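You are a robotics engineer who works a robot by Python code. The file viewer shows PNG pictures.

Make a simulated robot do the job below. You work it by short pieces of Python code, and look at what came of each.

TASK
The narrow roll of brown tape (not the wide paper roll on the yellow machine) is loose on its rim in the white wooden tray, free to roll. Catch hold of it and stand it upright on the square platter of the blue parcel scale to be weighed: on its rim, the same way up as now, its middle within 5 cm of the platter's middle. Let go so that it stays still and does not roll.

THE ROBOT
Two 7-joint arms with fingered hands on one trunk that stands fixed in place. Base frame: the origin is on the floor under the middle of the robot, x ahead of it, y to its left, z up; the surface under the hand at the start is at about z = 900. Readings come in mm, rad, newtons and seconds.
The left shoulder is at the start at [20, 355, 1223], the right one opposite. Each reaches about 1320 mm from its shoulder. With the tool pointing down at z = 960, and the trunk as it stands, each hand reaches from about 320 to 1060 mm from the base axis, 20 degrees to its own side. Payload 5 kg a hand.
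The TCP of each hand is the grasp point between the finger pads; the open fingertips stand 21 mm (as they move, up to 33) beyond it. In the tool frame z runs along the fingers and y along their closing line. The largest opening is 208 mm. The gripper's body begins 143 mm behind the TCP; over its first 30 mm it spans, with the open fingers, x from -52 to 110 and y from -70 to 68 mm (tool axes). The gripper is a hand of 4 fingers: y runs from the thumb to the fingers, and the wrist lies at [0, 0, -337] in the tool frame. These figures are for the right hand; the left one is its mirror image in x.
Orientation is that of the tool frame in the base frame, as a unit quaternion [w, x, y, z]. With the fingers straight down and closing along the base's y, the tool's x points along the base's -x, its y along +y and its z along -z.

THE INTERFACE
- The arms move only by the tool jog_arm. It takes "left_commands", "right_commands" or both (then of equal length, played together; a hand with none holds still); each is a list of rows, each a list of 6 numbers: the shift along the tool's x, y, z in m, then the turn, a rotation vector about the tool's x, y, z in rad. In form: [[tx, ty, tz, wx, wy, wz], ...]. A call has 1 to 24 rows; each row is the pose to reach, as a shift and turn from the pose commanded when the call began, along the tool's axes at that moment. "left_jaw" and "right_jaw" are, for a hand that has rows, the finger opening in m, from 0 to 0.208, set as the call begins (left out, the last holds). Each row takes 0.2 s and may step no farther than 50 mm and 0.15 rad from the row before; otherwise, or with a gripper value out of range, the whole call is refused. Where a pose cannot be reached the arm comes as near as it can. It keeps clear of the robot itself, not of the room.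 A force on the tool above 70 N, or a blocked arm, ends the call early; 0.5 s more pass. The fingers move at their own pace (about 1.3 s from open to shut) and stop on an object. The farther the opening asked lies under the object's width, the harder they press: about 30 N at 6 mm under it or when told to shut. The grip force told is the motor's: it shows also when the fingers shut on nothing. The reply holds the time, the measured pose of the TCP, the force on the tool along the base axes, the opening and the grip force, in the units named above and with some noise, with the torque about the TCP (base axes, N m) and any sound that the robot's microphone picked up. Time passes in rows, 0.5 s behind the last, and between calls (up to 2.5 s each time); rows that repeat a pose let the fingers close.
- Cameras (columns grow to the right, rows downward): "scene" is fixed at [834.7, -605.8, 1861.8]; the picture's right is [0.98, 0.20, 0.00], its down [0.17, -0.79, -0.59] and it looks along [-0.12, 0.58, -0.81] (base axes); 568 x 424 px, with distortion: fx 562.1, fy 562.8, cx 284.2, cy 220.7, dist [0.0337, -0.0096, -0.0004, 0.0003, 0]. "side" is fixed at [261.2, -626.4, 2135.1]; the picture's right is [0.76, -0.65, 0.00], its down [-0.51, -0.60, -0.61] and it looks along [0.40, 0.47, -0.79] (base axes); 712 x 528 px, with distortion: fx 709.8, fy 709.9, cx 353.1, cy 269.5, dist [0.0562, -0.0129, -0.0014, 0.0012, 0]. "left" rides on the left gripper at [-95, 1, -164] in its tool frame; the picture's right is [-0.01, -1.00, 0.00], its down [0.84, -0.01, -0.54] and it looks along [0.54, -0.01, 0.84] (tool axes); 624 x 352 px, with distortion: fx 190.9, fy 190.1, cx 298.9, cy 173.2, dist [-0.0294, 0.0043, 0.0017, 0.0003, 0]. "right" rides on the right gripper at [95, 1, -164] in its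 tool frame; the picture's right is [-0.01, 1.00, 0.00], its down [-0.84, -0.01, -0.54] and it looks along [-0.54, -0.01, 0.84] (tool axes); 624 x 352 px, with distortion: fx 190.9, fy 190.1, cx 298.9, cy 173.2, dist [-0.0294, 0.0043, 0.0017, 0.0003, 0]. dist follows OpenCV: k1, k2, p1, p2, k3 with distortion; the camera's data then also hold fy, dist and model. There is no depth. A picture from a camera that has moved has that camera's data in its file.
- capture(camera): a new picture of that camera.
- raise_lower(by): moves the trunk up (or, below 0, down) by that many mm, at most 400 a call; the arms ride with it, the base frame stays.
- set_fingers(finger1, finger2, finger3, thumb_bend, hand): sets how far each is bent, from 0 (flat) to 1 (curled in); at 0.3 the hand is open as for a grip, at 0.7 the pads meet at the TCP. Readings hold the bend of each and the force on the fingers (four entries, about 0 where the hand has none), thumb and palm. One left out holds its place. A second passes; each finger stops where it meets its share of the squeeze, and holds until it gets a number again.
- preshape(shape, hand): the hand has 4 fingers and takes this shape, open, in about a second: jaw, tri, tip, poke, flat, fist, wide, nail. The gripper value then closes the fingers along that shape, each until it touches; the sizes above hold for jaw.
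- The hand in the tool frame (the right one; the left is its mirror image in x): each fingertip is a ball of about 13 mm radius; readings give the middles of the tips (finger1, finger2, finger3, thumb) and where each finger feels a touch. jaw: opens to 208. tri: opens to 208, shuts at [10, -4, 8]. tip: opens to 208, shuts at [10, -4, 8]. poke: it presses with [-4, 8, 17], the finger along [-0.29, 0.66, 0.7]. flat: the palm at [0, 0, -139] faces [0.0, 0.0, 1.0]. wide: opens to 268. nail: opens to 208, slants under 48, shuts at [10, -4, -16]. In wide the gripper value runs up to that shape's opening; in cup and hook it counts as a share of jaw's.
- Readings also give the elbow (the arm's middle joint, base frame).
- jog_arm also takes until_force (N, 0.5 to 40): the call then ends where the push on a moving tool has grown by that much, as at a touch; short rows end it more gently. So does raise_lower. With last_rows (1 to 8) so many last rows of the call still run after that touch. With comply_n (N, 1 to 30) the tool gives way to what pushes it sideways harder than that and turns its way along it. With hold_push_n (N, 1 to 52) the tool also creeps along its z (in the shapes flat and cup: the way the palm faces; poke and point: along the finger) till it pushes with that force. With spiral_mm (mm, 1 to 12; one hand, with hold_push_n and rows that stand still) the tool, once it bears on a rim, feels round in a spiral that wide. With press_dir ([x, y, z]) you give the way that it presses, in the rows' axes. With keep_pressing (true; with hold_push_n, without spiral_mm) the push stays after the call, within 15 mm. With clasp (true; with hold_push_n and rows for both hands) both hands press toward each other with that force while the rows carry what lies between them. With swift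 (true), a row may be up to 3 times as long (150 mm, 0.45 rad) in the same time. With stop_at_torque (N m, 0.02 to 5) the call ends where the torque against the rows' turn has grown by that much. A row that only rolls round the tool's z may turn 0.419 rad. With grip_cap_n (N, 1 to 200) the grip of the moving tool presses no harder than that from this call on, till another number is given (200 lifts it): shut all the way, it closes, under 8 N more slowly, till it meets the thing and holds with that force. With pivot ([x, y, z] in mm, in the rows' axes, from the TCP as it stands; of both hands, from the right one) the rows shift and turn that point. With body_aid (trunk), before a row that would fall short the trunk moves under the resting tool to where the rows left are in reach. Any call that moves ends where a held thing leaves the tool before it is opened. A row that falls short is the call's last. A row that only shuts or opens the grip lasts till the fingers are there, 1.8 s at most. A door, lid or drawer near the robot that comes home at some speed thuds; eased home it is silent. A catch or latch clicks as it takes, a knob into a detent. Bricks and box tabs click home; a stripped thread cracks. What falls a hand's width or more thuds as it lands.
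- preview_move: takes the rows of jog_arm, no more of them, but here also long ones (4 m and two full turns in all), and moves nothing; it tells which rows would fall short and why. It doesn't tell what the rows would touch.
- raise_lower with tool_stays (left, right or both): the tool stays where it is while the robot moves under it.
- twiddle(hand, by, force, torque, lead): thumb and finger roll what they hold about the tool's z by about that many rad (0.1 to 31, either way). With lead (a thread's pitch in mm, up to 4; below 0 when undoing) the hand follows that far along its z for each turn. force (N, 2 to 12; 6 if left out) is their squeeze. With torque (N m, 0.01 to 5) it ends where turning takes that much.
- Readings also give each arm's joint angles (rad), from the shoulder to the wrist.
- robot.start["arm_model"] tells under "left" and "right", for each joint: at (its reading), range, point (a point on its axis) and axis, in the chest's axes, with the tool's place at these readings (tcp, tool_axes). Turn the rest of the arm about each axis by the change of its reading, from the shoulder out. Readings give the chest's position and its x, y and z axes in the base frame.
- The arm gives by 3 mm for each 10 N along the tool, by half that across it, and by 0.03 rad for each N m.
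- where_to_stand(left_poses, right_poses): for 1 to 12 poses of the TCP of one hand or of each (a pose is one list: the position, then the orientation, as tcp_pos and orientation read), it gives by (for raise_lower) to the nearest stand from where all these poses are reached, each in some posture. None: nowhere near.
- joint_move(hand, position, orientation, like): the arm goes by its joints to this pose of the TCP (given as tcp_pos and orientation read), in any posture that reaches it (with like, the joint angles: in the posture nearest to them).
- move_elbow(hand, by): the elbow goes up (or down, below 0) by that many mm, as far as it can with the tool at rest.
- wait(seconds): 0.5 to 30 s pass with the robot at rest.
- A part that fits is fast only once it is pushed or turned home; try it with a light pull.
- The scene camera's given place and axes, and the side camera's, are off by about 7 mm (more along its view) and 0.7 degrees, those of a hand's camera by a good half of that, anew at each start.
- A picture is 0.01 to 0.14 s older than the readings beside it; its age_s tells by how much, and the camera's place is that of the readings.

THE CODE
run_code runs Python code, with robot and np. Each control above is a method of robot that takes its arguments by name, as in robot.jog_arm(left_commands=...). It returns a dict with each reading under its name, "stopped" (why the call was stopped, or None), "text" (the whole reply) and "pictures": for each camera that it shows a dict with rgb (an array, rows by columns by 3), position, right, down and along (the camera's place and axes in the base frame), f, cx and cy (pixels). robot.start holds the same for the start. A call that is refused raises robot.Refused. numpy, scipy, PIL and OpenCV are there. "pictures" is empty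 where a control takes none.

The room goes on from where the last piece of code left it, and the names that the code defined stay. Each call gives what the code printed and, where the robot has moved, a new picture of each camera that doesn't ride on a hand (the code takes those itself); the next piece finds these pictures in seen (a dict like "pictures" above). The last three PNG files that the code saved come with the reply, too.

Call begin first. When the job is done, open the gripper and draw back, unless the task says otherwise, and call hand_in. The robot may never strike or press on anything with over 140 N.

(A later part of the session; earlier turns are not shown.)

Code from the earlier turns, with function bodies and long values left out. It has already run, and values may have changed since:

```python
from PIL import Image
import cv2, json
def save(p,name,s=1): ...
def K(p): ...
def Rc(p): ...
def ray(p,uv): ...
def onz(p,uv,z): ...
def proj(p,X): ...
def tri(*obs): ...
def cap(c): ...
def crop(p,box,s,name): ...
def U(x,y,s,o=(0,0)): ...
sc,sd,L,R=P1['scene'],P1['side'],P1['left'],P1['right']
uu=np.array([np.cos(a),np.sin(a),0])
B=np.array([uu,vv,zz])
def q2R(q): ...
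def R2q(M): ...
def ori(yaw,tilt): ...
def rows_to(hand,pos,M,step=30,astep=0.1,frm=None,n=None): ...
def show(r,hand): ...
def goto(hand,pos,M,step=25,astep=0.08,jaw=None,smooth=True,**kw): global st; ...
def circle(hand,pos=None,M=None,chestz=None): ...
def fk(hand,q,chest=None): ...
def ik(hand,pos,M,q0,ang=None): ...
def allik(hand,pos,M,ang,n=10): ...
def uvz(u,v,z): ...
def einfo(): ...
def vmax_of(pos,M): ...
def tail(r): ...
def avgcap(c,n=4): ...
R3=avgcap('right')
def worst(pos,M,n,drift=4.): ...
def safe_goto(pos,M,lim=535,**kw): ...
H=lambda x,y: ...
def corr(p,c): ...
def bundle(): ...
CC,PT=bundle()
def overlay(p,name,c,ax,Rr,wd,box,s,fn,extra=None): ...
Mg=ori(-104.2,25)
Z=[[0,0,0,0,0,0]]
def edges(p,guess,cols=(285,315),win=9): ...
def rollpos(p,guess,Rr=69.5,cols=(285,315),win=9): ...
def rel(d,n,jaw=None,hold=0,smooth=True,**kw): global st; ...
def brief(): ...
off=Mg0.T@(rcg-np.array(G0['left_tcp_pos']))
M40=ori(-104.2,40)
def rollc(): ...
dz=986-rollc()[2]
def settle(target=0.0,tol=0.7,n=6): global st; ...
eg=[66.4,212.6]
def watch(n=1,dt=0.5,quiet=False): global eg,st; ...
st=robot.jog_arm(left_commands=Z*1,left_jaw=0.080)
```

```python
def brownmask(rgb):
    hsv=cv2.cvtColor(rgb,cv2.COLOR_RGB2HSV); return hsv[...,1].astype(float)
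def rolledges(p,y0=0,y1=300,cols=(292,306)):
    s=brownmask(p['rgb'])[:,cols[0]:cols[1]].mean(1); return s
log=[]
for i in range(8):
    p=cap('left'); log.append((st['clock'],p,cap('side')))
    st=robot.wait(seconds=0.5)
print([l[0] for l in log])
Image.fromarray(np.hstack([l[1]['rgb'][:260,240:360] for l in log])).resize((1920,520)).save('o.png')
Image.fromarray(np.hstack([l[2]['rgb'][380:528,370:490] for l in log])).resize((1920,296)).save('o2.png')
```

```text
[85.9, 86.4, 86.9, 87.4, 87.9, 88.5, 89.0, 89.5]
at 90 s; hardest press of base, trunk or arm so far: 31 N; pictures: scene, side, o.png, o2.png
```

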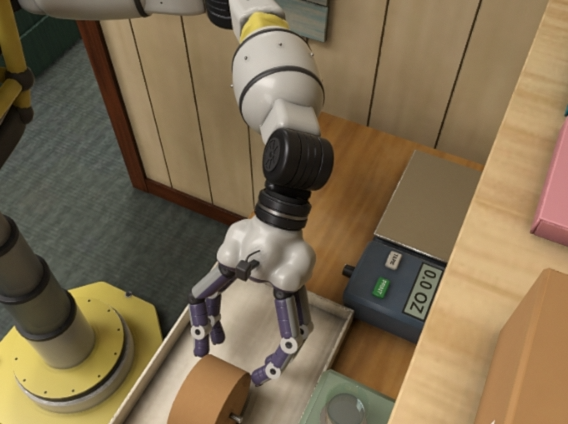

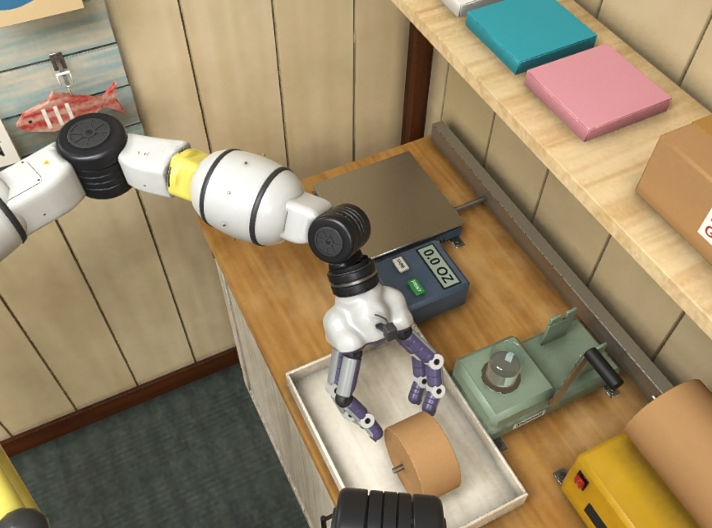

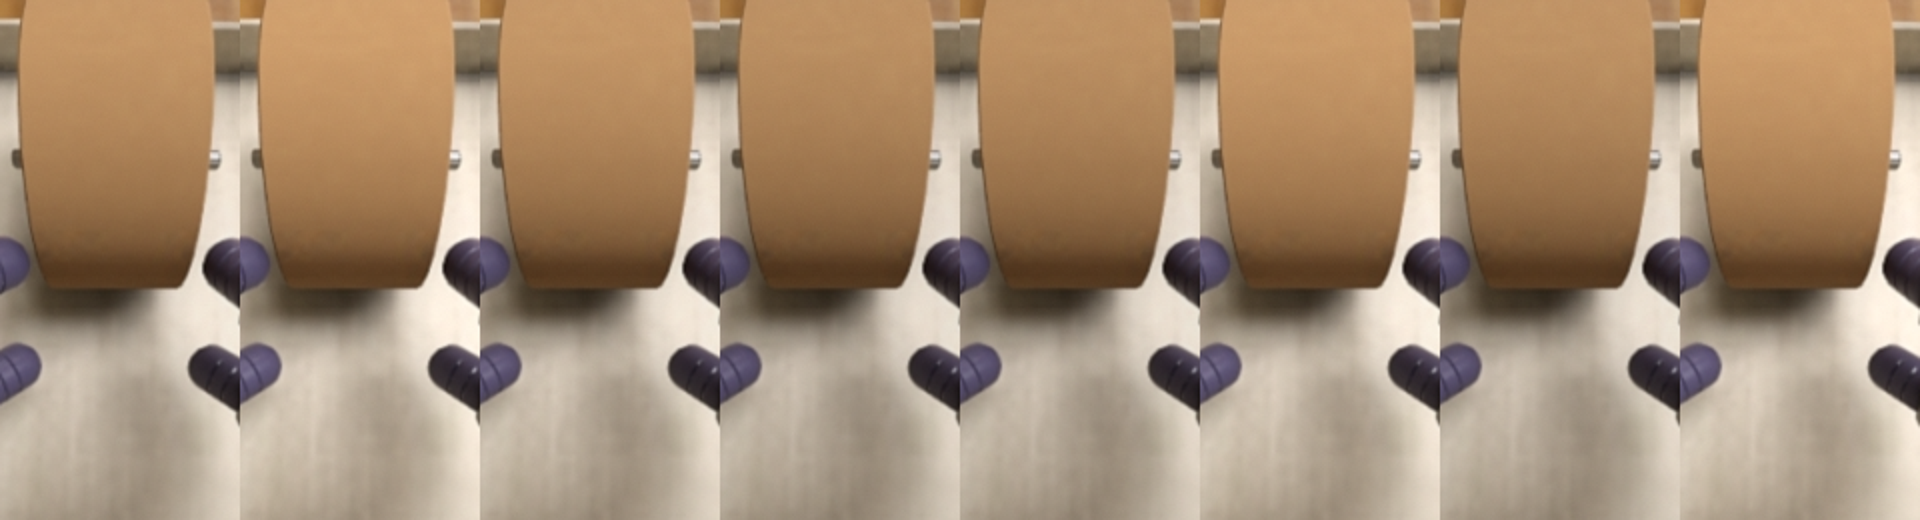

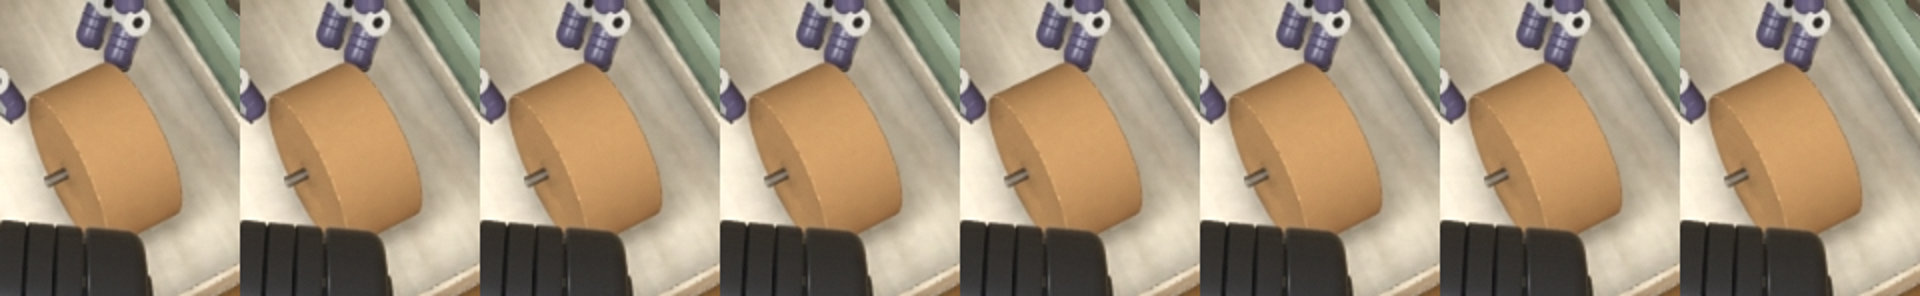

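```python
st=robot.jog_arm(left_commands=Z*2,left_jaw=0.15,grip_cap_n=200); brief()
M15=ori(-104.2,15)
safe_goto(uvz(729,-110,1070),M15,step=15,astep=0.06)
def track(p,seed,cols=(290,308),Rr=69.5):
    im=p['rgb'][:,cols[0]:cols[1]].astype(float).mean(1); c=(im[:,0]-im[:,2])/(im[:,0]+im[:,2]+1)
    thr=0.22; a0=b0=int(seed)
    while a0>1 and c[a0-1]>thr: a0-=1
    while b0<350 and c[b0+1]>thr: b0+=1
    return rollpos(p,(max(a0,6),b0),Rr,cols,3)
p=avgcap('left',2); save(p,'l.png',2)
sd_=proj(corr(p,CC['left']),uvz(729,-160,981))[0]; X,e=track(p,sd_[1]); print(B@X,e)
for tilt in (10,15):
    for yaw in (-25,-13.8,0,15):
      for u_ in (960,975):
        M=ori(yaw,tilt); pos=uvz(u_,402,1020)
        q,e=ik('left',pos,M,np.array([2.0,0.1,-2.1,1.1,2.0,-0.8,2.0]),65)
        print(tilt,yaw,u_,'vmax %.0f'%vmax_of(pos,M),'d %.0f'%circle('left',pos,M)[4],'wrist',B@(pos-337*M[:,2]),np.round(q,2).tolist(),round(e,1))
# shelf lower front edge from the right camera's sideways view and the fixed cameras
scC=corr(sc,CC['scene']); sdC=corr(sd,CC['side'])
for z in (1400,1420,1440,1460): print(z,[np.round(B@onz(c_,q_,z))[:2] for c_,q_ in [(scC,U(1370,0,2.5)),(scC,U(985,1060,2.5)),(sdC,H(785,0)),(sdC,H(1424,675)),(corr(R3,CC['right']),U(10,425,2.4)),(corr(R3,CC['right']),U(10,452,2.4))]])
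```

```text
t 91.3 None uvz [730.  -74.3 984.6] F [0.29, -0.11, 0.19] T [0.02, 0.0, 0.03] open 147.4 grip 0.1 [0.0, 0.0, 0.0, 0.0, 0.1, 0.0] chest 1219.1 ytilt 0.19 tilt 40.41
path vmax 506 every row is in reach
left t 94.3 stop None tcp [ 680.3 -281.6 1066.3] uvz [ 727.8 -111.2 1066.3] F [0.5, 0.3, 0.1] T [-0.05, -0.04, 0.04] open 147.5 grip 0.1 elbow uvz [ 422.4  332.9 1366.5] q [1.874, -0.195, -1.67, 0.995, 2.063, -1.403, 0.922]
   | left joints allow a turn about the tool's z of: [3.84, -2.094] | chest position: [-0.8, 0.5, 1222.0] | hardest press of base, trunk or arm so far: 31 N | stops so far: 3
   swivel 74 elbow v 333 vmax 341
[ 725.9 -169.5  980.7] [41.625933365615026, 156.14128508576798]
10 -25 960 vmax 459 d 979 wrist [ 902.6  413.4 1351.9] [1.78, 0.01, -1.98, 0.41, 2.04, -1.43, 1.5] 3.1
10 -25 975 vmax 383 d 994 wrist [ 917.6  413.4 1351.9] [1.74, -0.11, -2.12, 0.15, 2.19, -1.47, 1.38] 7.7
10 -13.8 960 vmax 459 d 977 wrist [ 901.5  402.  1351.9] [1.79, 0.0, -1.98, 0.43, 2.0, -1.43, 1.72] 2.9
10 -13.8 975 vmax 377 d 992 wrist [ 916.5  402.  1351.9] [1.74, -0.12, -2.13, 0.15, 2.16, -1.47, 1.58] 6.5
10 0 960 vmax 449 d 978 wrist [ 903.2  388.  1351.9] [1.79, -0.02, -1.97, 0.42, 1.96, -1.44, 1.97] 3.0
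10 0 975 vmax 370 d 993 wrist [ 918.2  388.  1351.9] [1.75, -0.14, -2.16, 0.15, 2.15, -1.47, 1.84] 7.2
10 15 960 vmax 424 d 983 wrist [ 908.7  373.8 1351.9] [1.77, -0.06, -1.97, 0.35, 1.92, -1.48, 2.21] 3.8
10 15 975 vmax 362 d 998 wrist [ 923.7  373.8 1351.9] [1.75, -0.16, -2.22, 0.15, 2.17, -1.48, 2.11] 10.6
15 -25 960 vmax 525 d 950 wrist [ 874.4  418.9 1345.5] [1.83, 0.13, -1.98, 0.68, 2.01, -1.28, 1.62] 1.2
15 -25 975 vmax 497 d 965 wrist [ 889.4  418.9 1345.5] [1.81, 0.08, -1.98, 0.55, 2.03, -1.31, 1.56] 1.9
15 -13.8 960 vmax 521 d 948 wrist [ 872.8  402.  1345.5] [1.84, 0.12, -1.98, 0.7, 1.95, -1.29, 1.85] 1.2
15 -13.8 975 vmax 494 d 962 wrist [ 887.8  402.  1345.5] [1.81, 0.07, -1.98, 0.58, 1.97, -1.31, 1.79] 1.7
15 0 960 vmax 508 d 949 wrist [ 875.3  381.2 1345.5] [1.83, 0.1, -1.97, 0.68, 1.89, -1.32, 2.12] 1.2
15 0 975 vmax 480 d 964 wrist [ 890.3  381.2 1345.5] [1.81, 0.04, -1.97, 0.56, 1.9, -1.34, 2.06] 1.8
15 15 960 vmax 483 d 957 wrist [ 883.6  360.  1345.5] [1.82, 0.05, -1.97, 0.62, 1.84, -1.37, 2.37] 1.5
15 15 975 vmax 451 d 972 wrist [ 898.6  360.  1345.5] [1.79, -0.01, -1.97, 0.48, 1.85, -1.39, 2.3] 2.3
1400 [array([980., 447.]), array([ 980., -222.]), array([1011.,  488.]), array([1004., -335.]), array([900.,  55.]), array([773., -50.])]
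1420 [array([979., 411.]), array([ 979., -229.]), array([995., 460.]), array([ 988., -341.]), array([1120.,  233.]), array([923.,  71.])]
1440 [array([978., 375.]), array([ 978., -237.]), array([978., 432.]), array([ 972., -347.]), array([1339.,  411.]), array([1074.,  192.])]
1460 [array([977., 339.]), array([ 977., -244.]), array([962., 404.]), array([ 955., -353.]), array([1558.,  589.]), array([1225.,  314.])]
at 94 s; hardest press of base, trunk or arm so far: 31 N; pictures: scene, side, l.png
```

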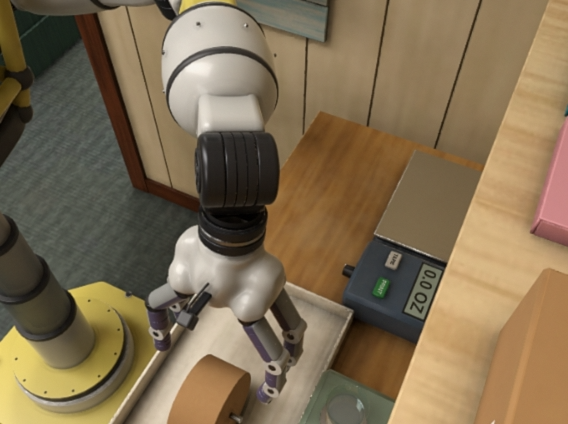

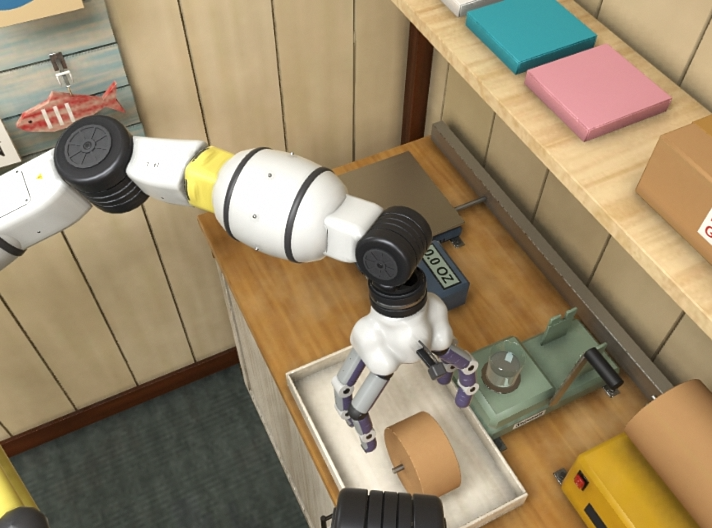

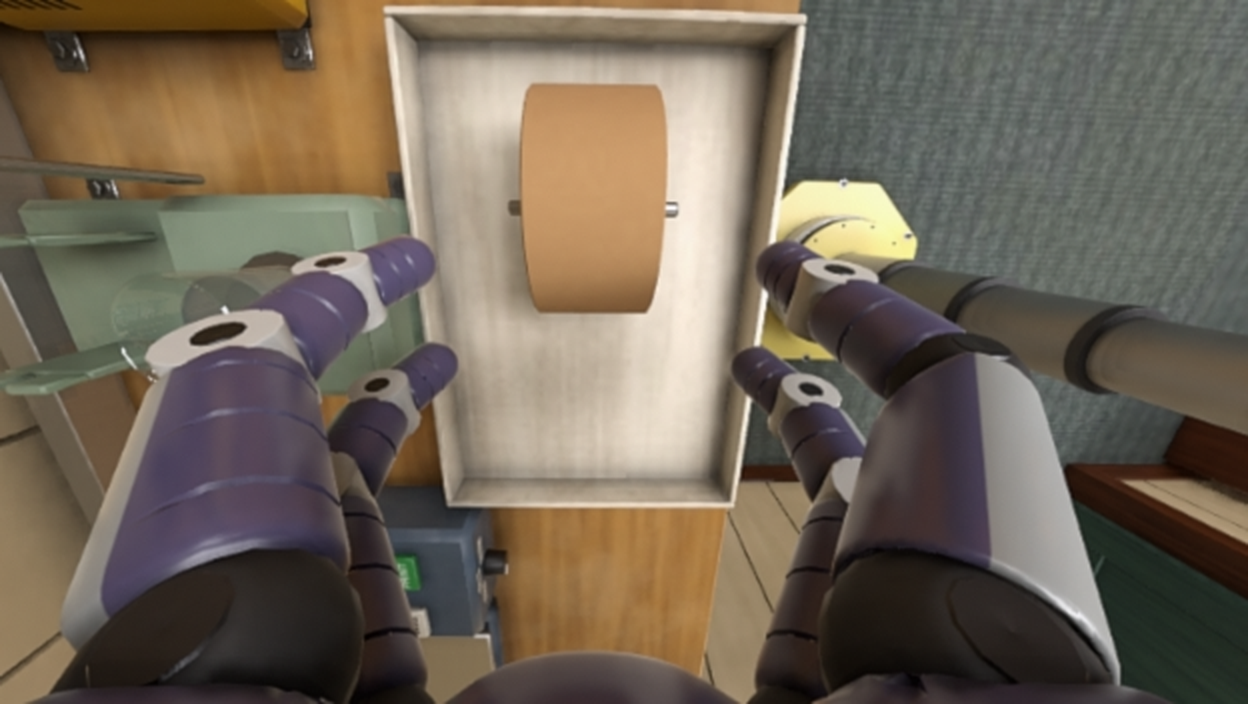

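```python
rc=uvz(729.0,-169.5,980.8)
safe_goto(rc-70*M15[:,2],M15,step=15)
safe_goto(rc-0*M15[:,2],M15,step=12,until_force=5)
def seedrow(p,c): return proj(corr(p,CC['left']),c)[0][1]
def look(quiet=False):
    global rc
    p=cap('left'); X,e=track(p,seedrow(p,rc)); rc=X
    if not quiet: print('    t',st['clock'],'edges',np.round(e,2).tolist(),'roll',np.round(B@X,1),'in tool',q2R(st['left_orientation']).T@(X-np.array(st['left_tcp_pos'])))
    return p
look()
st=robot.jog_arm(left_commands=Z*2,left_jaw=0.11); brief(); look()
st=robot.jog_arm(left_commands=Z*2,left_jaw=0.084); brief(); p=look()
crop(p,(170,40,430,352),3,'o.png')
```

```text
path vmax 341 every row is in reach
left t 95.8 stop None tcp [ 672.  -321.6 1049.2] uvz [ 729.3 -152.  1049.2] F [-0.8, 0.6, 0.2] T [-0.06, -0.03, 0.0] open 147.5 grip 0.2 elbow uvz [ 426.6  297.8 1354.6] q [1.855, -0.264, -1.681, 0.937, 2.053, -1.374, 0.925]
   | left joints allow a turn about the tool's z of: [3.84, 0.0] | chest position: [0.6, 0.8, 1223.7] | hardest press of base, trunk or arm so far: 31 N | stops so far: 3
   swivel 74 elbow v 298 vmax 308
path vmax 308 left hand would fall short: row 5, 6, 7, 8, 9, 10 (row 5: the arm would meet the robot's body; short by 5.0 mm and 0.0 rad; no clear posture reaches the last pose from here; it does with the tool turned by [-0.07, -0.244, 0.07] rad about the base axes; with body_aid the robot looks for a place from which the rows are in reach)
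Traceback (most recent call last):
  File "code36", line 4, in <module>
    safe_goto(rc-0*M15[:,2],M15,step=12,until_force=5)
    ~~~~~~~~~^^^^^^^^^^^^^^^^^^^^^^^^^^^^^^^^^^^^^^^^^
  File "code22", line 8, in safe_goto
    assert vm<lim and 'every row is in reach' in pv
           ^^^^^^^^^^^^^^^^^^^^^^^^^^^^^^^^^^^^^^^^
AssertionError
at 96 s; hardest press of base, trunk or arm so far: 31 N; pictures: scene, side
```

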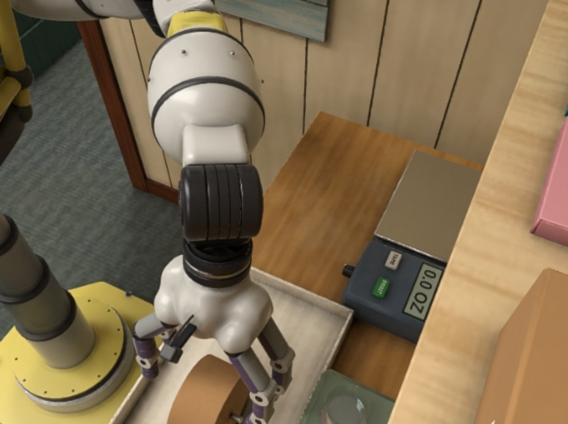

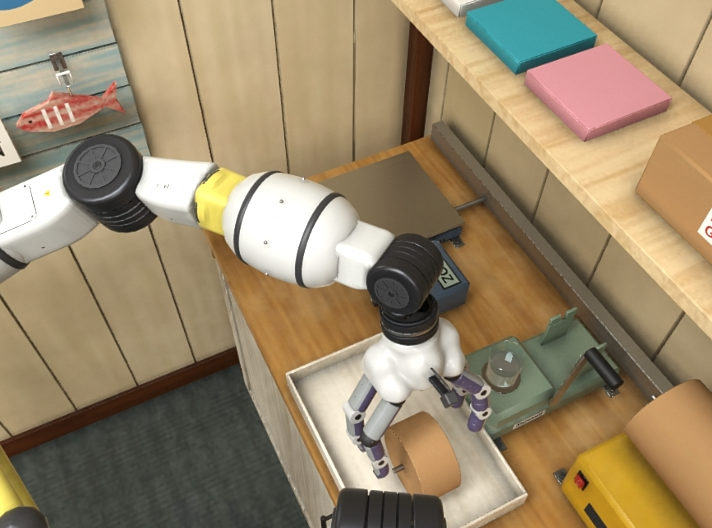

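```python
def seedrow(p,c): return proj(corr(p,CC['left']),c)[0][1]
def look(quiet=False):
    global rc
    p=cap('left'); X,e=track(p,seedrow(p,rc)); rc=X
    if not quiet: print('    t',st['clock'],'edges',np.round(e,2).tolist(),'roll',np.round(B@X,1),'in tool',q2R(st['left_orientation']).T@(X-np.array(st['left_tcp_pos'])))
    return p
tgt=uvz(729.0,-169.5,980.8)
safe_goto(tgt-65*Mg[:,2],Mg,step=15,astep=0.05)
safe_goto(tgt+5*Mg[:,2],Mg,step=12,until_force=5)
look()
st=robot.jog_arm(left_commands=Z*2,left_jaw=0.11); brief(); look()
st=robot.jog_arm(left_commands=Z*2,left_jaw=0.084); brief(); p=look()
crop(p,(170,40,430,352),3,'o.png')
a2=overlay(cap('scene'),'scene',tgt,uu,69.5,70,(140,290,290,424),6,'o2.png')
```

```text
path vmax 375 every row is in reach
left t 97.4 stop None tcp [ 675.7 -311.2 1039. ] uvz [ 730.4 -141.  1039. ] F [-0.4, -0.9, -0.7] T [-0.03, 0.01, -0.02] open 147.5 grip 0.0 elbow uvz [ 433.9  371.4 1326.7] q [1.782, -0.126, -1.63, 1.091, 2.053, -1.237, 0.927]
   | left joints allow a turn about the tool's z of: [3.84, -2.269] | chest position: [0.5, 0.9, 1223.7] | hardest press of base, trunk or arm so far: 31 N | stops so far: 3
   swivel 80 elbow v 371 vmax 375
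path vmax 375 every row is in reach
left t 100.9 stop None tcp [ 665.2 -341.2  975.3] uvz [ 727.4 -172.7  975.3] F [0.1, 0.2, 0.4] T [0.03, -0.02, 0.0] open 147.5 grip 0.0 elbow uvz [ 442.   343.5 1289.3] q [1.717, -0.178, -1.667, 1.065, 2.012, -1.176, 0.932]
   | left joints allow a turn about the tool's z of: [3.84, -2.269] | chest position: [-0.2, 0.5, 1223.5] | hardest press of base, trunk or arm so far: 31 N | stops so far: 3
   swivel 81 elbow v 343 vmax 351
    t 100.9 edges [89.19, 242.45] roll [ 726.  -168.1  979.6] in tool [ 2.4 -1.4 -5.8]
t 102.5 None uvz [ 727.4 -172.8  975.4] F [-0.02, -0.08, 0.08] T [0.04, 0.01, 0.01] open 108.9 grip 0.0 [0.0, 0.1, 0.0, 0.1, 0.0, 0.1] chest 1223.5 ytilt -0.06 tilt 24.85
    t 102.5 edges [89.37, 242.59] roll [ 726.  -168.1  979.7] in tool [ 2.5 -1.5 -5.9]
t 103.8 None uvz [ 727.3 -172.9  975.3] F [0.17, 0.1, 0.26] T [-0.04, 0.02, 0.01] open 82.7 grip 0.0 [0.0, 0.0, 0.1, 0.0, 0.0, 0.1] chest 1223.5 ytilt -0.06 tilt 24.85
    t 103.8 edges [99.03, 251.24] roll [ 725.9 -160.3  979.6] in tool [ 9.6 -1.5 -9.2]
at 104 s; hardest press of base, trunk or arm so far: 31 N; pictures: scene, side, o.png, o2.png
```

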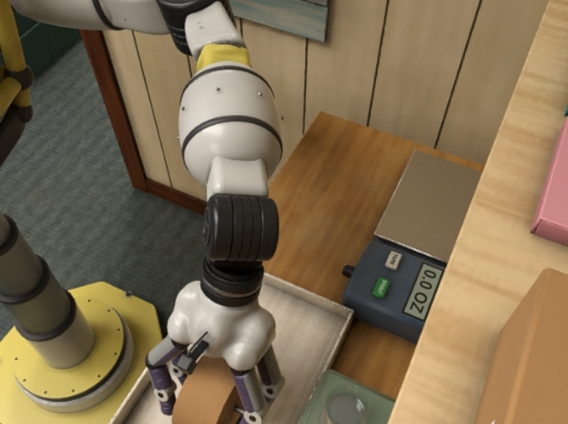

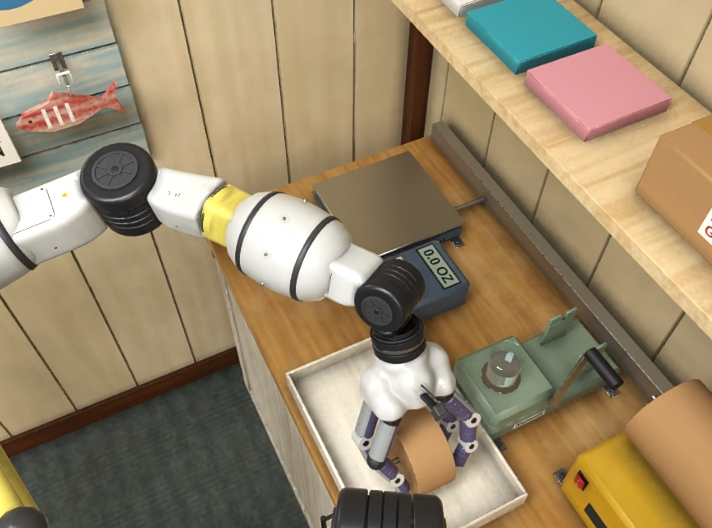

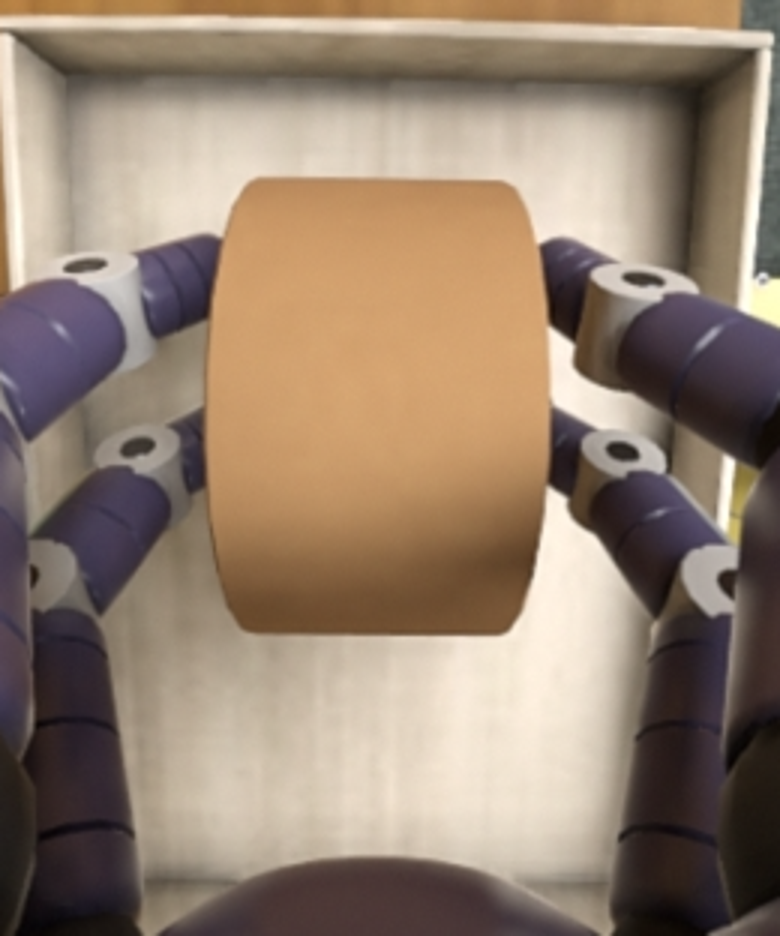

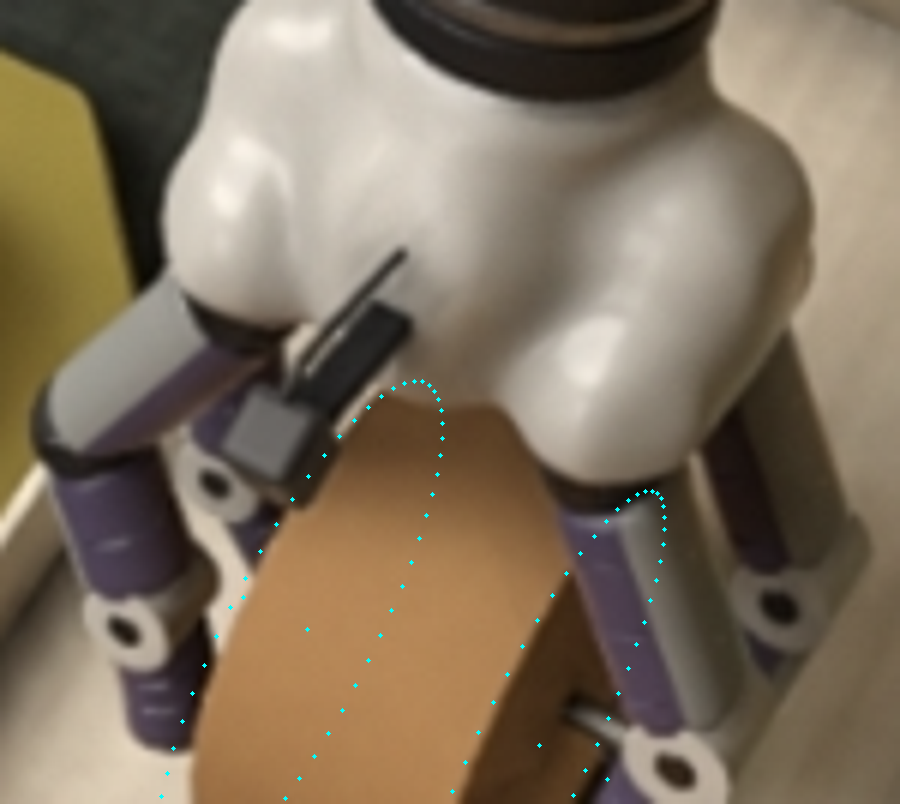

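```python
print(st['left_fingertips'])
for i in range(5):
    look(); st=robot.wait(seconds=0.5)
print(st['text'])
```

```text
[[-29.3, 54.8, 8.8], [28.7, 54.8, 8.9], [28.9, -53.4, 8.8], [-30.4, -53.8, 9.1]]
    t 103.8 edges [106.74, 256.96] roll [ 727.6 -155.3  977.7] in tool [15.   0.2 -9.6]
    t 104.6 edges [106.86, 257.01] roll [ 727.7 -155.7  977.8] in tool [14.  -0.1 -9.7]
    t 105.1 edges [106.84, 257.03] roll [ 727.6 -155.7  977.8] in tool [14.  -0.  -9.8]
    t 105.6 edges [106.85, 257.15] roll [ 727.6 -155.7  977.9] in tool [14.5 -0.7 -9.1]
    t 106.1 edges [107.49, 257.22] roll [ 726.6 -153.8  977.5] in tool [16.7 -1.4 -9.3]
clock: 106.6
left_tcp_pos: [665.7, -341.5, 975.9]
left_orientation: [0.133, 0.769, 0.602, -0.17]
left_ft_force: [0.3, 1.3, -1.4]
left_mean force: [-0.59, 1.01, -1.17]
left_torque: [-0.04, -0.05, 0.08]
left_opening: 83.1
left_grip_force: 0.0
left_shape: jaw
left_bend: [0.54, 0.54, 0.54, 0.54]
left_finger forces: [0.1, 1.1, 1.2, 0.1, 0.0, 0.0]
left_fingertips: [[-29.3, 54.8, 8.8], [28.3, 55.5, 8.4], [29.4, -55.1, 8.0], [-30.4, -53.8, 9.1]]
left_touch: [-, [20.3, 57.1, -3.9], [21.6, -54.4, -4.0], -]
left_joint angles: [1.717, -0.176, -1.669, 1.068, 2.012, -1.175, 0.935]
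left_elbow: [511.8, 229.1, 1290.3]
right_tcp_pos: [389.0, -520.0, 1219.5]
right_orientation: [0.0, 0.036, 0.999, 0.0]
right_ft_force: [0.2, 0.5, 0.2]
right_mean force: [-0.11, -0.17, 0.08]
right_torque: [-0.03, 0.02, 0.03]
right_opening: 207.9
right_grip_force: 0.1
right_shape: jaw
right_bend: [0.3, 0.3, 0.3, 0.3]
right_finger forces: [0.1, 0.0, 0.0, 0.1, 0.1, 0.1]
right_fingertips: [[29.1, 116.7, 9.0], [-29.5, 116.4, 9.8], [-29.2, -115.8, 8.9], [29.5, -117.4, 8.0]]
right_joint angles: [0.044, 1.97, 0.538, 2.169, -0.901, 1.772, 2.414]
right_elbow: [41.4, -817.2, 1439.6]
trunk travel left (down, up): [-601.0, 20.0]
chest position: [-0.1, 0.5, 1223.5]
chest axes: [[1.0, 0.0, -0.0001], [0.0, 1.0, 0.0], [0.0001, 0.0, 1.0]]
hardest press of base, trunk or arm so far: 31 N
stops so far: 3
at 107 s; hardest press of base, trunk or arm so far: 31 N; pictures: scene, side
```

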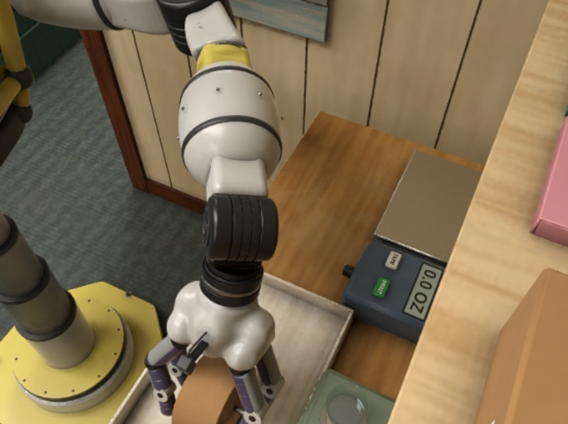

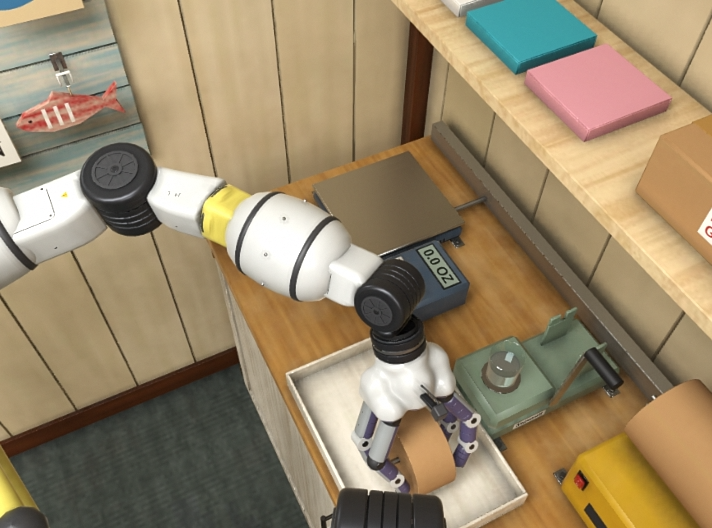

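```python
def full():
    brief(); print('      q',st['left_joint angles'],'touch',st.get('left_touch'))
for i in range(3):
    st=robot.wait(seconds=2); full(); look()
```

```text
t 108.6 None uvz [ 727.7 -172.9  976. ] F [-0.59, 1.29, -1.68] T [-0.08, 0.0, 0.06] open 83.1 grip 0.0 [0.0, 1.1, 2.3, 0.0, 0.0, 0.1] chest 1223.5 ytilt -0.01 tilt 24.93
      q [1.717, -0.176, -1.669, 1.07, 2.011, -1.175, 0.937] touch [None, [19.1, 58.3, -4.0], [21.8, -53.8, -3.9], None]
    t 108.6 edges [107.48, 257.34] roll [ 726.5 -153.8  977.4] in tool [16.8 -1.3 -9.3]
t 110.6 None uvz [ 727.7 -172.8  976.2] F [-0.43, 1.59, -2.29] T [-0.04, -0.02, 0.05] open 82.7 grip 0.1 [0.0, 1.2, 2.1, 0.1, 0.1, 0.1] chest 1223.5 ytilt -0.01 tilt 24.93
      q [1.717, -0.176, -1.667, 1.068, 2.012, -1.175, 0.935] touch [None, [19.3, 58.4, -3.9], [22.1, -53.7, -4.0], None]
    t 110.6 edges [107.37, 257.17] roll [ 726.5 -153.8  977.6] in tool [16.6 -1.3 -9.3]
t 112.6 None uvz [ 727.9 -172.8  976.2] F [-0.62, 1.41, -2.22] T [-0.06, -0.06, 0.06] open 82.6 grip 0.1 [0.1, 0.9, 2.3, 0.1, 0.1, 0.1] chest 1223.5 ytilt 0.15 tilt 25.08
      q [1.719, -0.175, -1.669, 1.072, 2.009, -1.173, 0.937] touch [None, [18.9, 58.5, -2.8], [22.2, -53.6, -3.6], None]
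    t 112.6 edges [107.3, 257.12] roll [ 727.  -155.3  978. ] in tool [15.  -0.9 -9. ]
at 113 s; hardest press of base, trunk or arm so far: 31 N; pictures: scene, side
```

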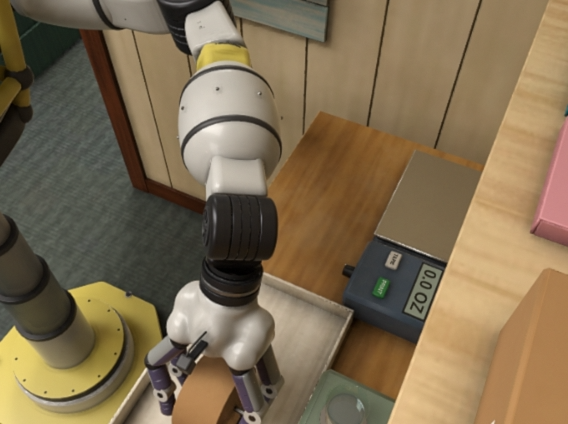

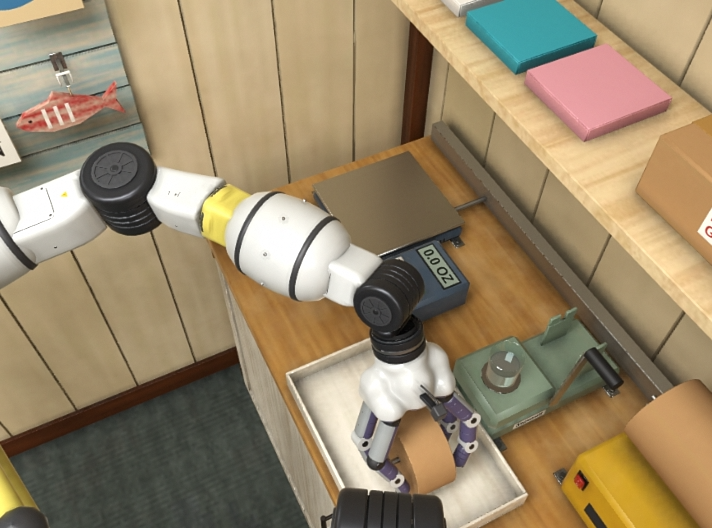

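```python
rel(uvz(1,12,-2),6); look()
for i in range(5):
    st=robot.wait(seconds=0.5); brief(); look()
```

```text
t 114.2 None uvz [ 728.1 -159.9  974.4] F [-0.1, -0.1, -0.1] T [-0.01, -0.03, 0.02] open 83.2 grip 0.1 [0.0, 0.0, 0.1, 0.0, 0.0, 0.0] chest 1225.3 ytilt 0.03 tilt 25.10
    t 114.2 edges [93.43, 244.97] roll [ 727.6 -154.8  976.4] in tool [ 3.8 -0.4 -4. ]
t 114.7 None uvz [ 728.2 -159.9  974.4] F [-0.27, 0.48, -0.36] T [0.02, 0.01, 0.0] open 83.2 grip 0.1 [0.0, 0.0, 0.1, 0.1, 0.0, 0.0] chest 1225.3 ytilt -0.13 tilt 24.94
    t 114.7 edges [93.32, 244.8] roll [ 727.8 -154.8  976.3] in tool [ 3.8 -0.4 -3.9]
t 115.2 None uvz [ 728.2 -159.9  974.3] F [-0.02, -0.11, 0.11] T [0.0, 0.0, 0.01] open 83.2 grip 0.0 [0.1, 0.0, 0.0, 0.1, 0.0, 0.0] chest 1225.3 ytilt -0.13 tilt 24.94
    t 115.2 edges [93.34, 244.91] roll [ 727.8 -154.8  976.4] in tool [ 3.8 -0.4 -4.1]
t 115.7 None uvz [ 728.1 -159.9  974.4] F [-0.29, 0.37, -0.27] T [-0.01, -0.01, -0.02] open 83.2 grip 0.0 [0.0, 0.1, 0.1, 0.0, 0.1, 0.0] chest 1225.3 ytilt -0.13 tilt 24.94
    t 115.7 edges [93.42, 244.94] roll [ 727.8 -154.7  976.4] in tool [ 3.9 -0.3 -4. ]
t 116.2 None uvz [ 728.2 -159.9  974.4] F [-0.16, 0.35, 0.02] T [-0.01, 0.02, 0.0] open 83.2 grip 0.1 [0.0, 0.0, 0.1, 0.0, 0.0, 0.0] chest 1225.3 ytilt -0.13 tilt 24.94
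    t 116.2 edges [93.39, 244.92] roll [ 727.8 -154.8  976.4] in tool [ 3.8 -0.4 -4. ]
t 116.8 None uvz [ 728.2 -159.9  974.4] F [-0.24, -0.15, 0.42] T [0.0, 0.01, 0.0] open 83.2 grip 0.0 [0.0, 0.0, 0.0, 0.1, 0.1, 0.1] chest 1225.3 ytilt -0.13 tilt 24.94
    t 116.8 edges [93.36, 244.87] roll [ 727.8 -154.8  976.4] in tool [ 3.8 -0.4 -3.9]
at 117 s; hardest press of base, trunk or arm so far: 31 N; pictures: scene, side
```

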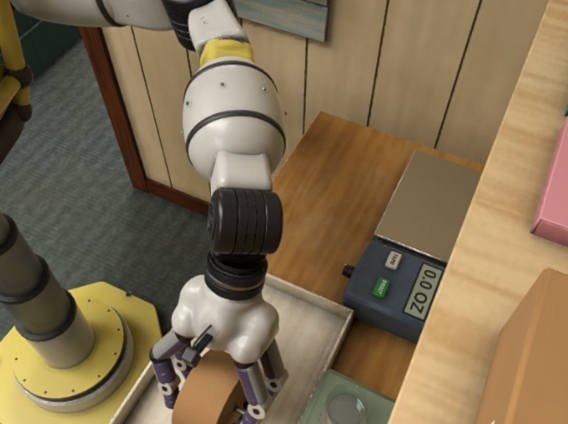

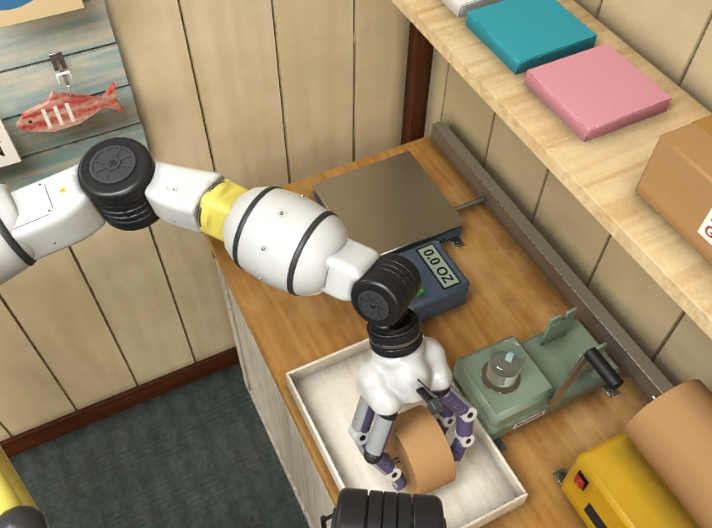

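```python
rel(uvz(1,36,1),24,smooth=True); look()
st=robot.wait(seconds=0.5); full(); look()
rel(uvz(0,30,0),24,smooth=True); look()
st=robot.wait(seconds=0.5); full(); look()
```

```text
t 121.6 None uvz [ 729.5 -123.5  975.8] F [-0.1, -0.3, -1.2] T [-0.02, -0.01, -0.03] open 84.4 grip 0.1 [0.0, 0.1, 0.0, 0.0, 0.0, 0.0] chest 1222.2 ytilt -0.06 tilt 24.85
    t 121.6 edges [70.37, 226.83] roll [ 728.5 -135.4  979.8] in tool [-12.4  -1.    1.3]
t 122.2 None uvz [ 729.5 -123.7  975.8] F [0.18, -0.24, -0.08] T [0.0, 0.02, 0.02] open 84.4 grip 0.0 [0.0, 0.0, 0.1, 0.1, 0.1, 0.0] chest 1222.2 ytilt -0.13 tilt 24.94
      q [1.723, -0.089, -1.677, 1.145, 2.018, -1.171, 0.918] touch None
    t 122.2 edges [97.24, 250.24] roll [ 728.3 -114.3  979.8] in tool [ 6.8 -1.2 -7.6]
t 127.2 None uvz [730.5 -93.9 976.6] F [0.2, 0.7, 0.0] T [0.03, 0.02, -0.01] open 84.4 grip 0.0 [0.0, 0.0, 0.0, 0.0, 0.1, 0.0] chest 1224.7 ytilt -0.13 tilt 24.94
    t 127.2 edges [100.91, 251.21] roll [729.4 -82.  978.1] in tool [10.1 -1.1 -6.4]
t 127.7 None uvz [730.2 -94.  976.5] F [-0.16, 0.07, -0.2] T [0.01, -0.02, 0.01] open 84.4 grip 0.1 [0.0, 0.0, 0.1, 0.0, 0.0, 0.0] chest 1224.7 ytilt -0.13 tilt 24.94
      q [1.719, -0.037, -1.676, 1.19, 2.012, -1.171, 0.909] touch None
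    t 127.7 edges [101.25, 251.31] roll [729.1 -82.  977.9] in tool [10.3 -1.1 -6.3]
at 128 s; hardest press of base, trunk or arm so far: 31 N; pictures: scene, side
```

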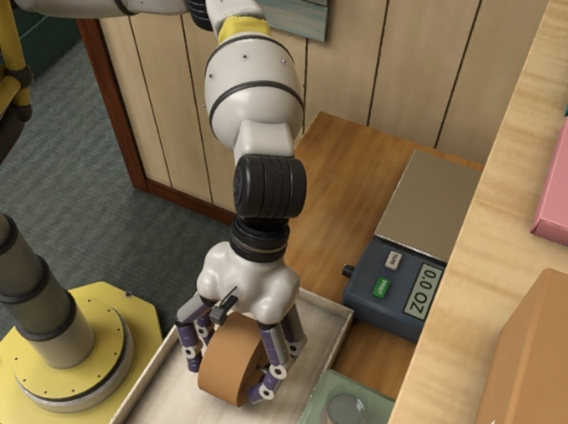

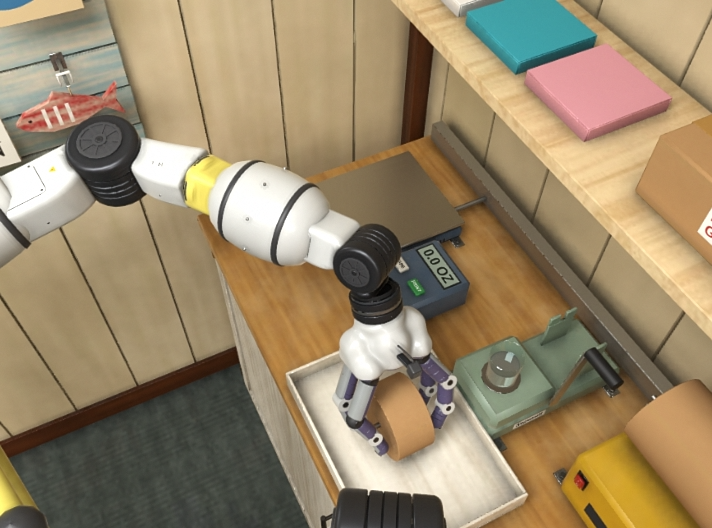

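```python
def sides(p,row):
    im=p['rgb'][row-3:row+4].astype(float).mean(0); g=np.linalg.norm(np.diff(im,axis=0),axis=1); c=(im[:,0]-im[:,2])/(im[:,0]+im[:,2]+1)
    a0=b0=298
    while c[a0-1]>0.22 and a0>200: a0-=1
    while c[b0+1]>0.22 and b0<400: b0+=1
    return a0,b0
d_=uvz(729.6,-82,979.5)-np.array(st['left_tcp_pos']); print(B@d_)
rel(d_,8,hold=2); look()
st=robot.wait(seconds=1); full(); p=look(); crop(p,(200,60,400,290),3,'o.png')
for j in (0.092,0.104,0.125,0.15):
    st=robot.jog_arm(left_commands=Z*1,left_jaw=j); brief(); look()
st=robot.wait(seconds=1); brief(); p=look(); crop(p,(170,60,430,290),3,'o2.png')
```

```text
[-0.6 12.   3. ]
t 129.8 None uvz [729.7 -82.  978.2] F [0.2, 0.01, -0.14] T [0.01, 0.0, -0.01] open 84.4 grip 0.0 [0.0, 0.0, 0.1, 0.0, 0.0, 0.0] chest 1224.7 ytilt -0.13 tilt 24.94
    t 129.8 edges [87.51, 237.12] roll [728.6 -81.9 979. ] in tool [-0.2 -1.1 -0.8]
t 130.8 None uvz [729.7 -82.  978.2] F [-0.2, 0.15, -0.03] T [0.0, -0.01, 0.02] open 84.4 grip 0.1 [0.1, 0.0, 0.0, 0.1, 0.0, 0.1] chest 1224.7 ytilt -0.13 tilt 24.94
      q [1.719, -0.014, -1.67, 1.208, 2.011, -1.176, 0.908] touch None
    t 130.8 edges [87.48, 237.05] roll [728.5 -81.9 978.9] in tool [-0.2 -1.2 -0.7]
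t 131.4 None uvz [729.7 -82.  978.2] F [-0.34, 0.16, -0.03] T [-0.01, 0.02, -0.04] open 91.8 grip 0.0 [0.0, 0.1, 0.0, 0.0, 0.0, 0.1] chest 1224.7 ytilt -0.13 tilt 24.94
    t 131.4 edges [87.49, 237.04] roll [728.5 -81.9 978.9] in tool [-0.2 -1.2 -0.7]
t 132.0 None uvz [729.7 -82.  978.2] F [0.22, -0.15, 0.51] T [-0.01, 0.0, 0.01] open 103.8 grip 0.0 [0.1, 0.1, 0.0, 0.0, 0.1, 0.0] chest 1224.7 ytilt -0.13 tilt 24.94
    t 132.0 edges [87.46, 237.04] roll [728.5 -81.9 978.9] in tool [-0.2 -1.2 -0.7]
t 132.6 None uvz [729.7 -82.  978.2] F [-0.02, -0.17, -0.24] T [0.02, 0.0, -0.01] open 124.4 grip 0.0 [0.0, 0.0, 0.0, 0.0, 0.1, 0.0] chest 1224.7 ytilt -0.13 tilt 24.94
    t 132.6 edges [87.49, 237.06] roll [728.5 -81.9 978.9] in tool [-0.2 -1.2 -0.7]
t 133.6 None uvz [729.7 -82.  978.2] F [-0.06, 0.08, -0.15] T [0.0, 0.0, -0.01] open 146.6 grip 0.1 [0.0, 0.0, 0.0, 0.0, 0.0, 0.0] chest 1224.7 ytilt -0.13 tilt 24.94
    t 133.6 edges [87.46, 237.05] roll [728.5 -81.9 979. ] in tool [-0.2 -1.2 -0.7]
t 134.6 None uvz [729.7 -82.  978.2] F [0.21, 0.44, 0.0] T [0.0, -0.03, 0.01] open 146.6 grip 0.1 [0.1, 0.0, 0.0, 0.1, 0.0, 0.1] chest 1224.7 ytilt -0.13 tilt 24.94
    t 134.6 edges [87.5, 237.07] roll [728.5 -81.9 978.9] in tool [-0.2 -1.2 -0.7]
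at 135 s; hardest press of base, trunk or arm so far: 31 N; pictures: scene, side, o.png, o2.png
```

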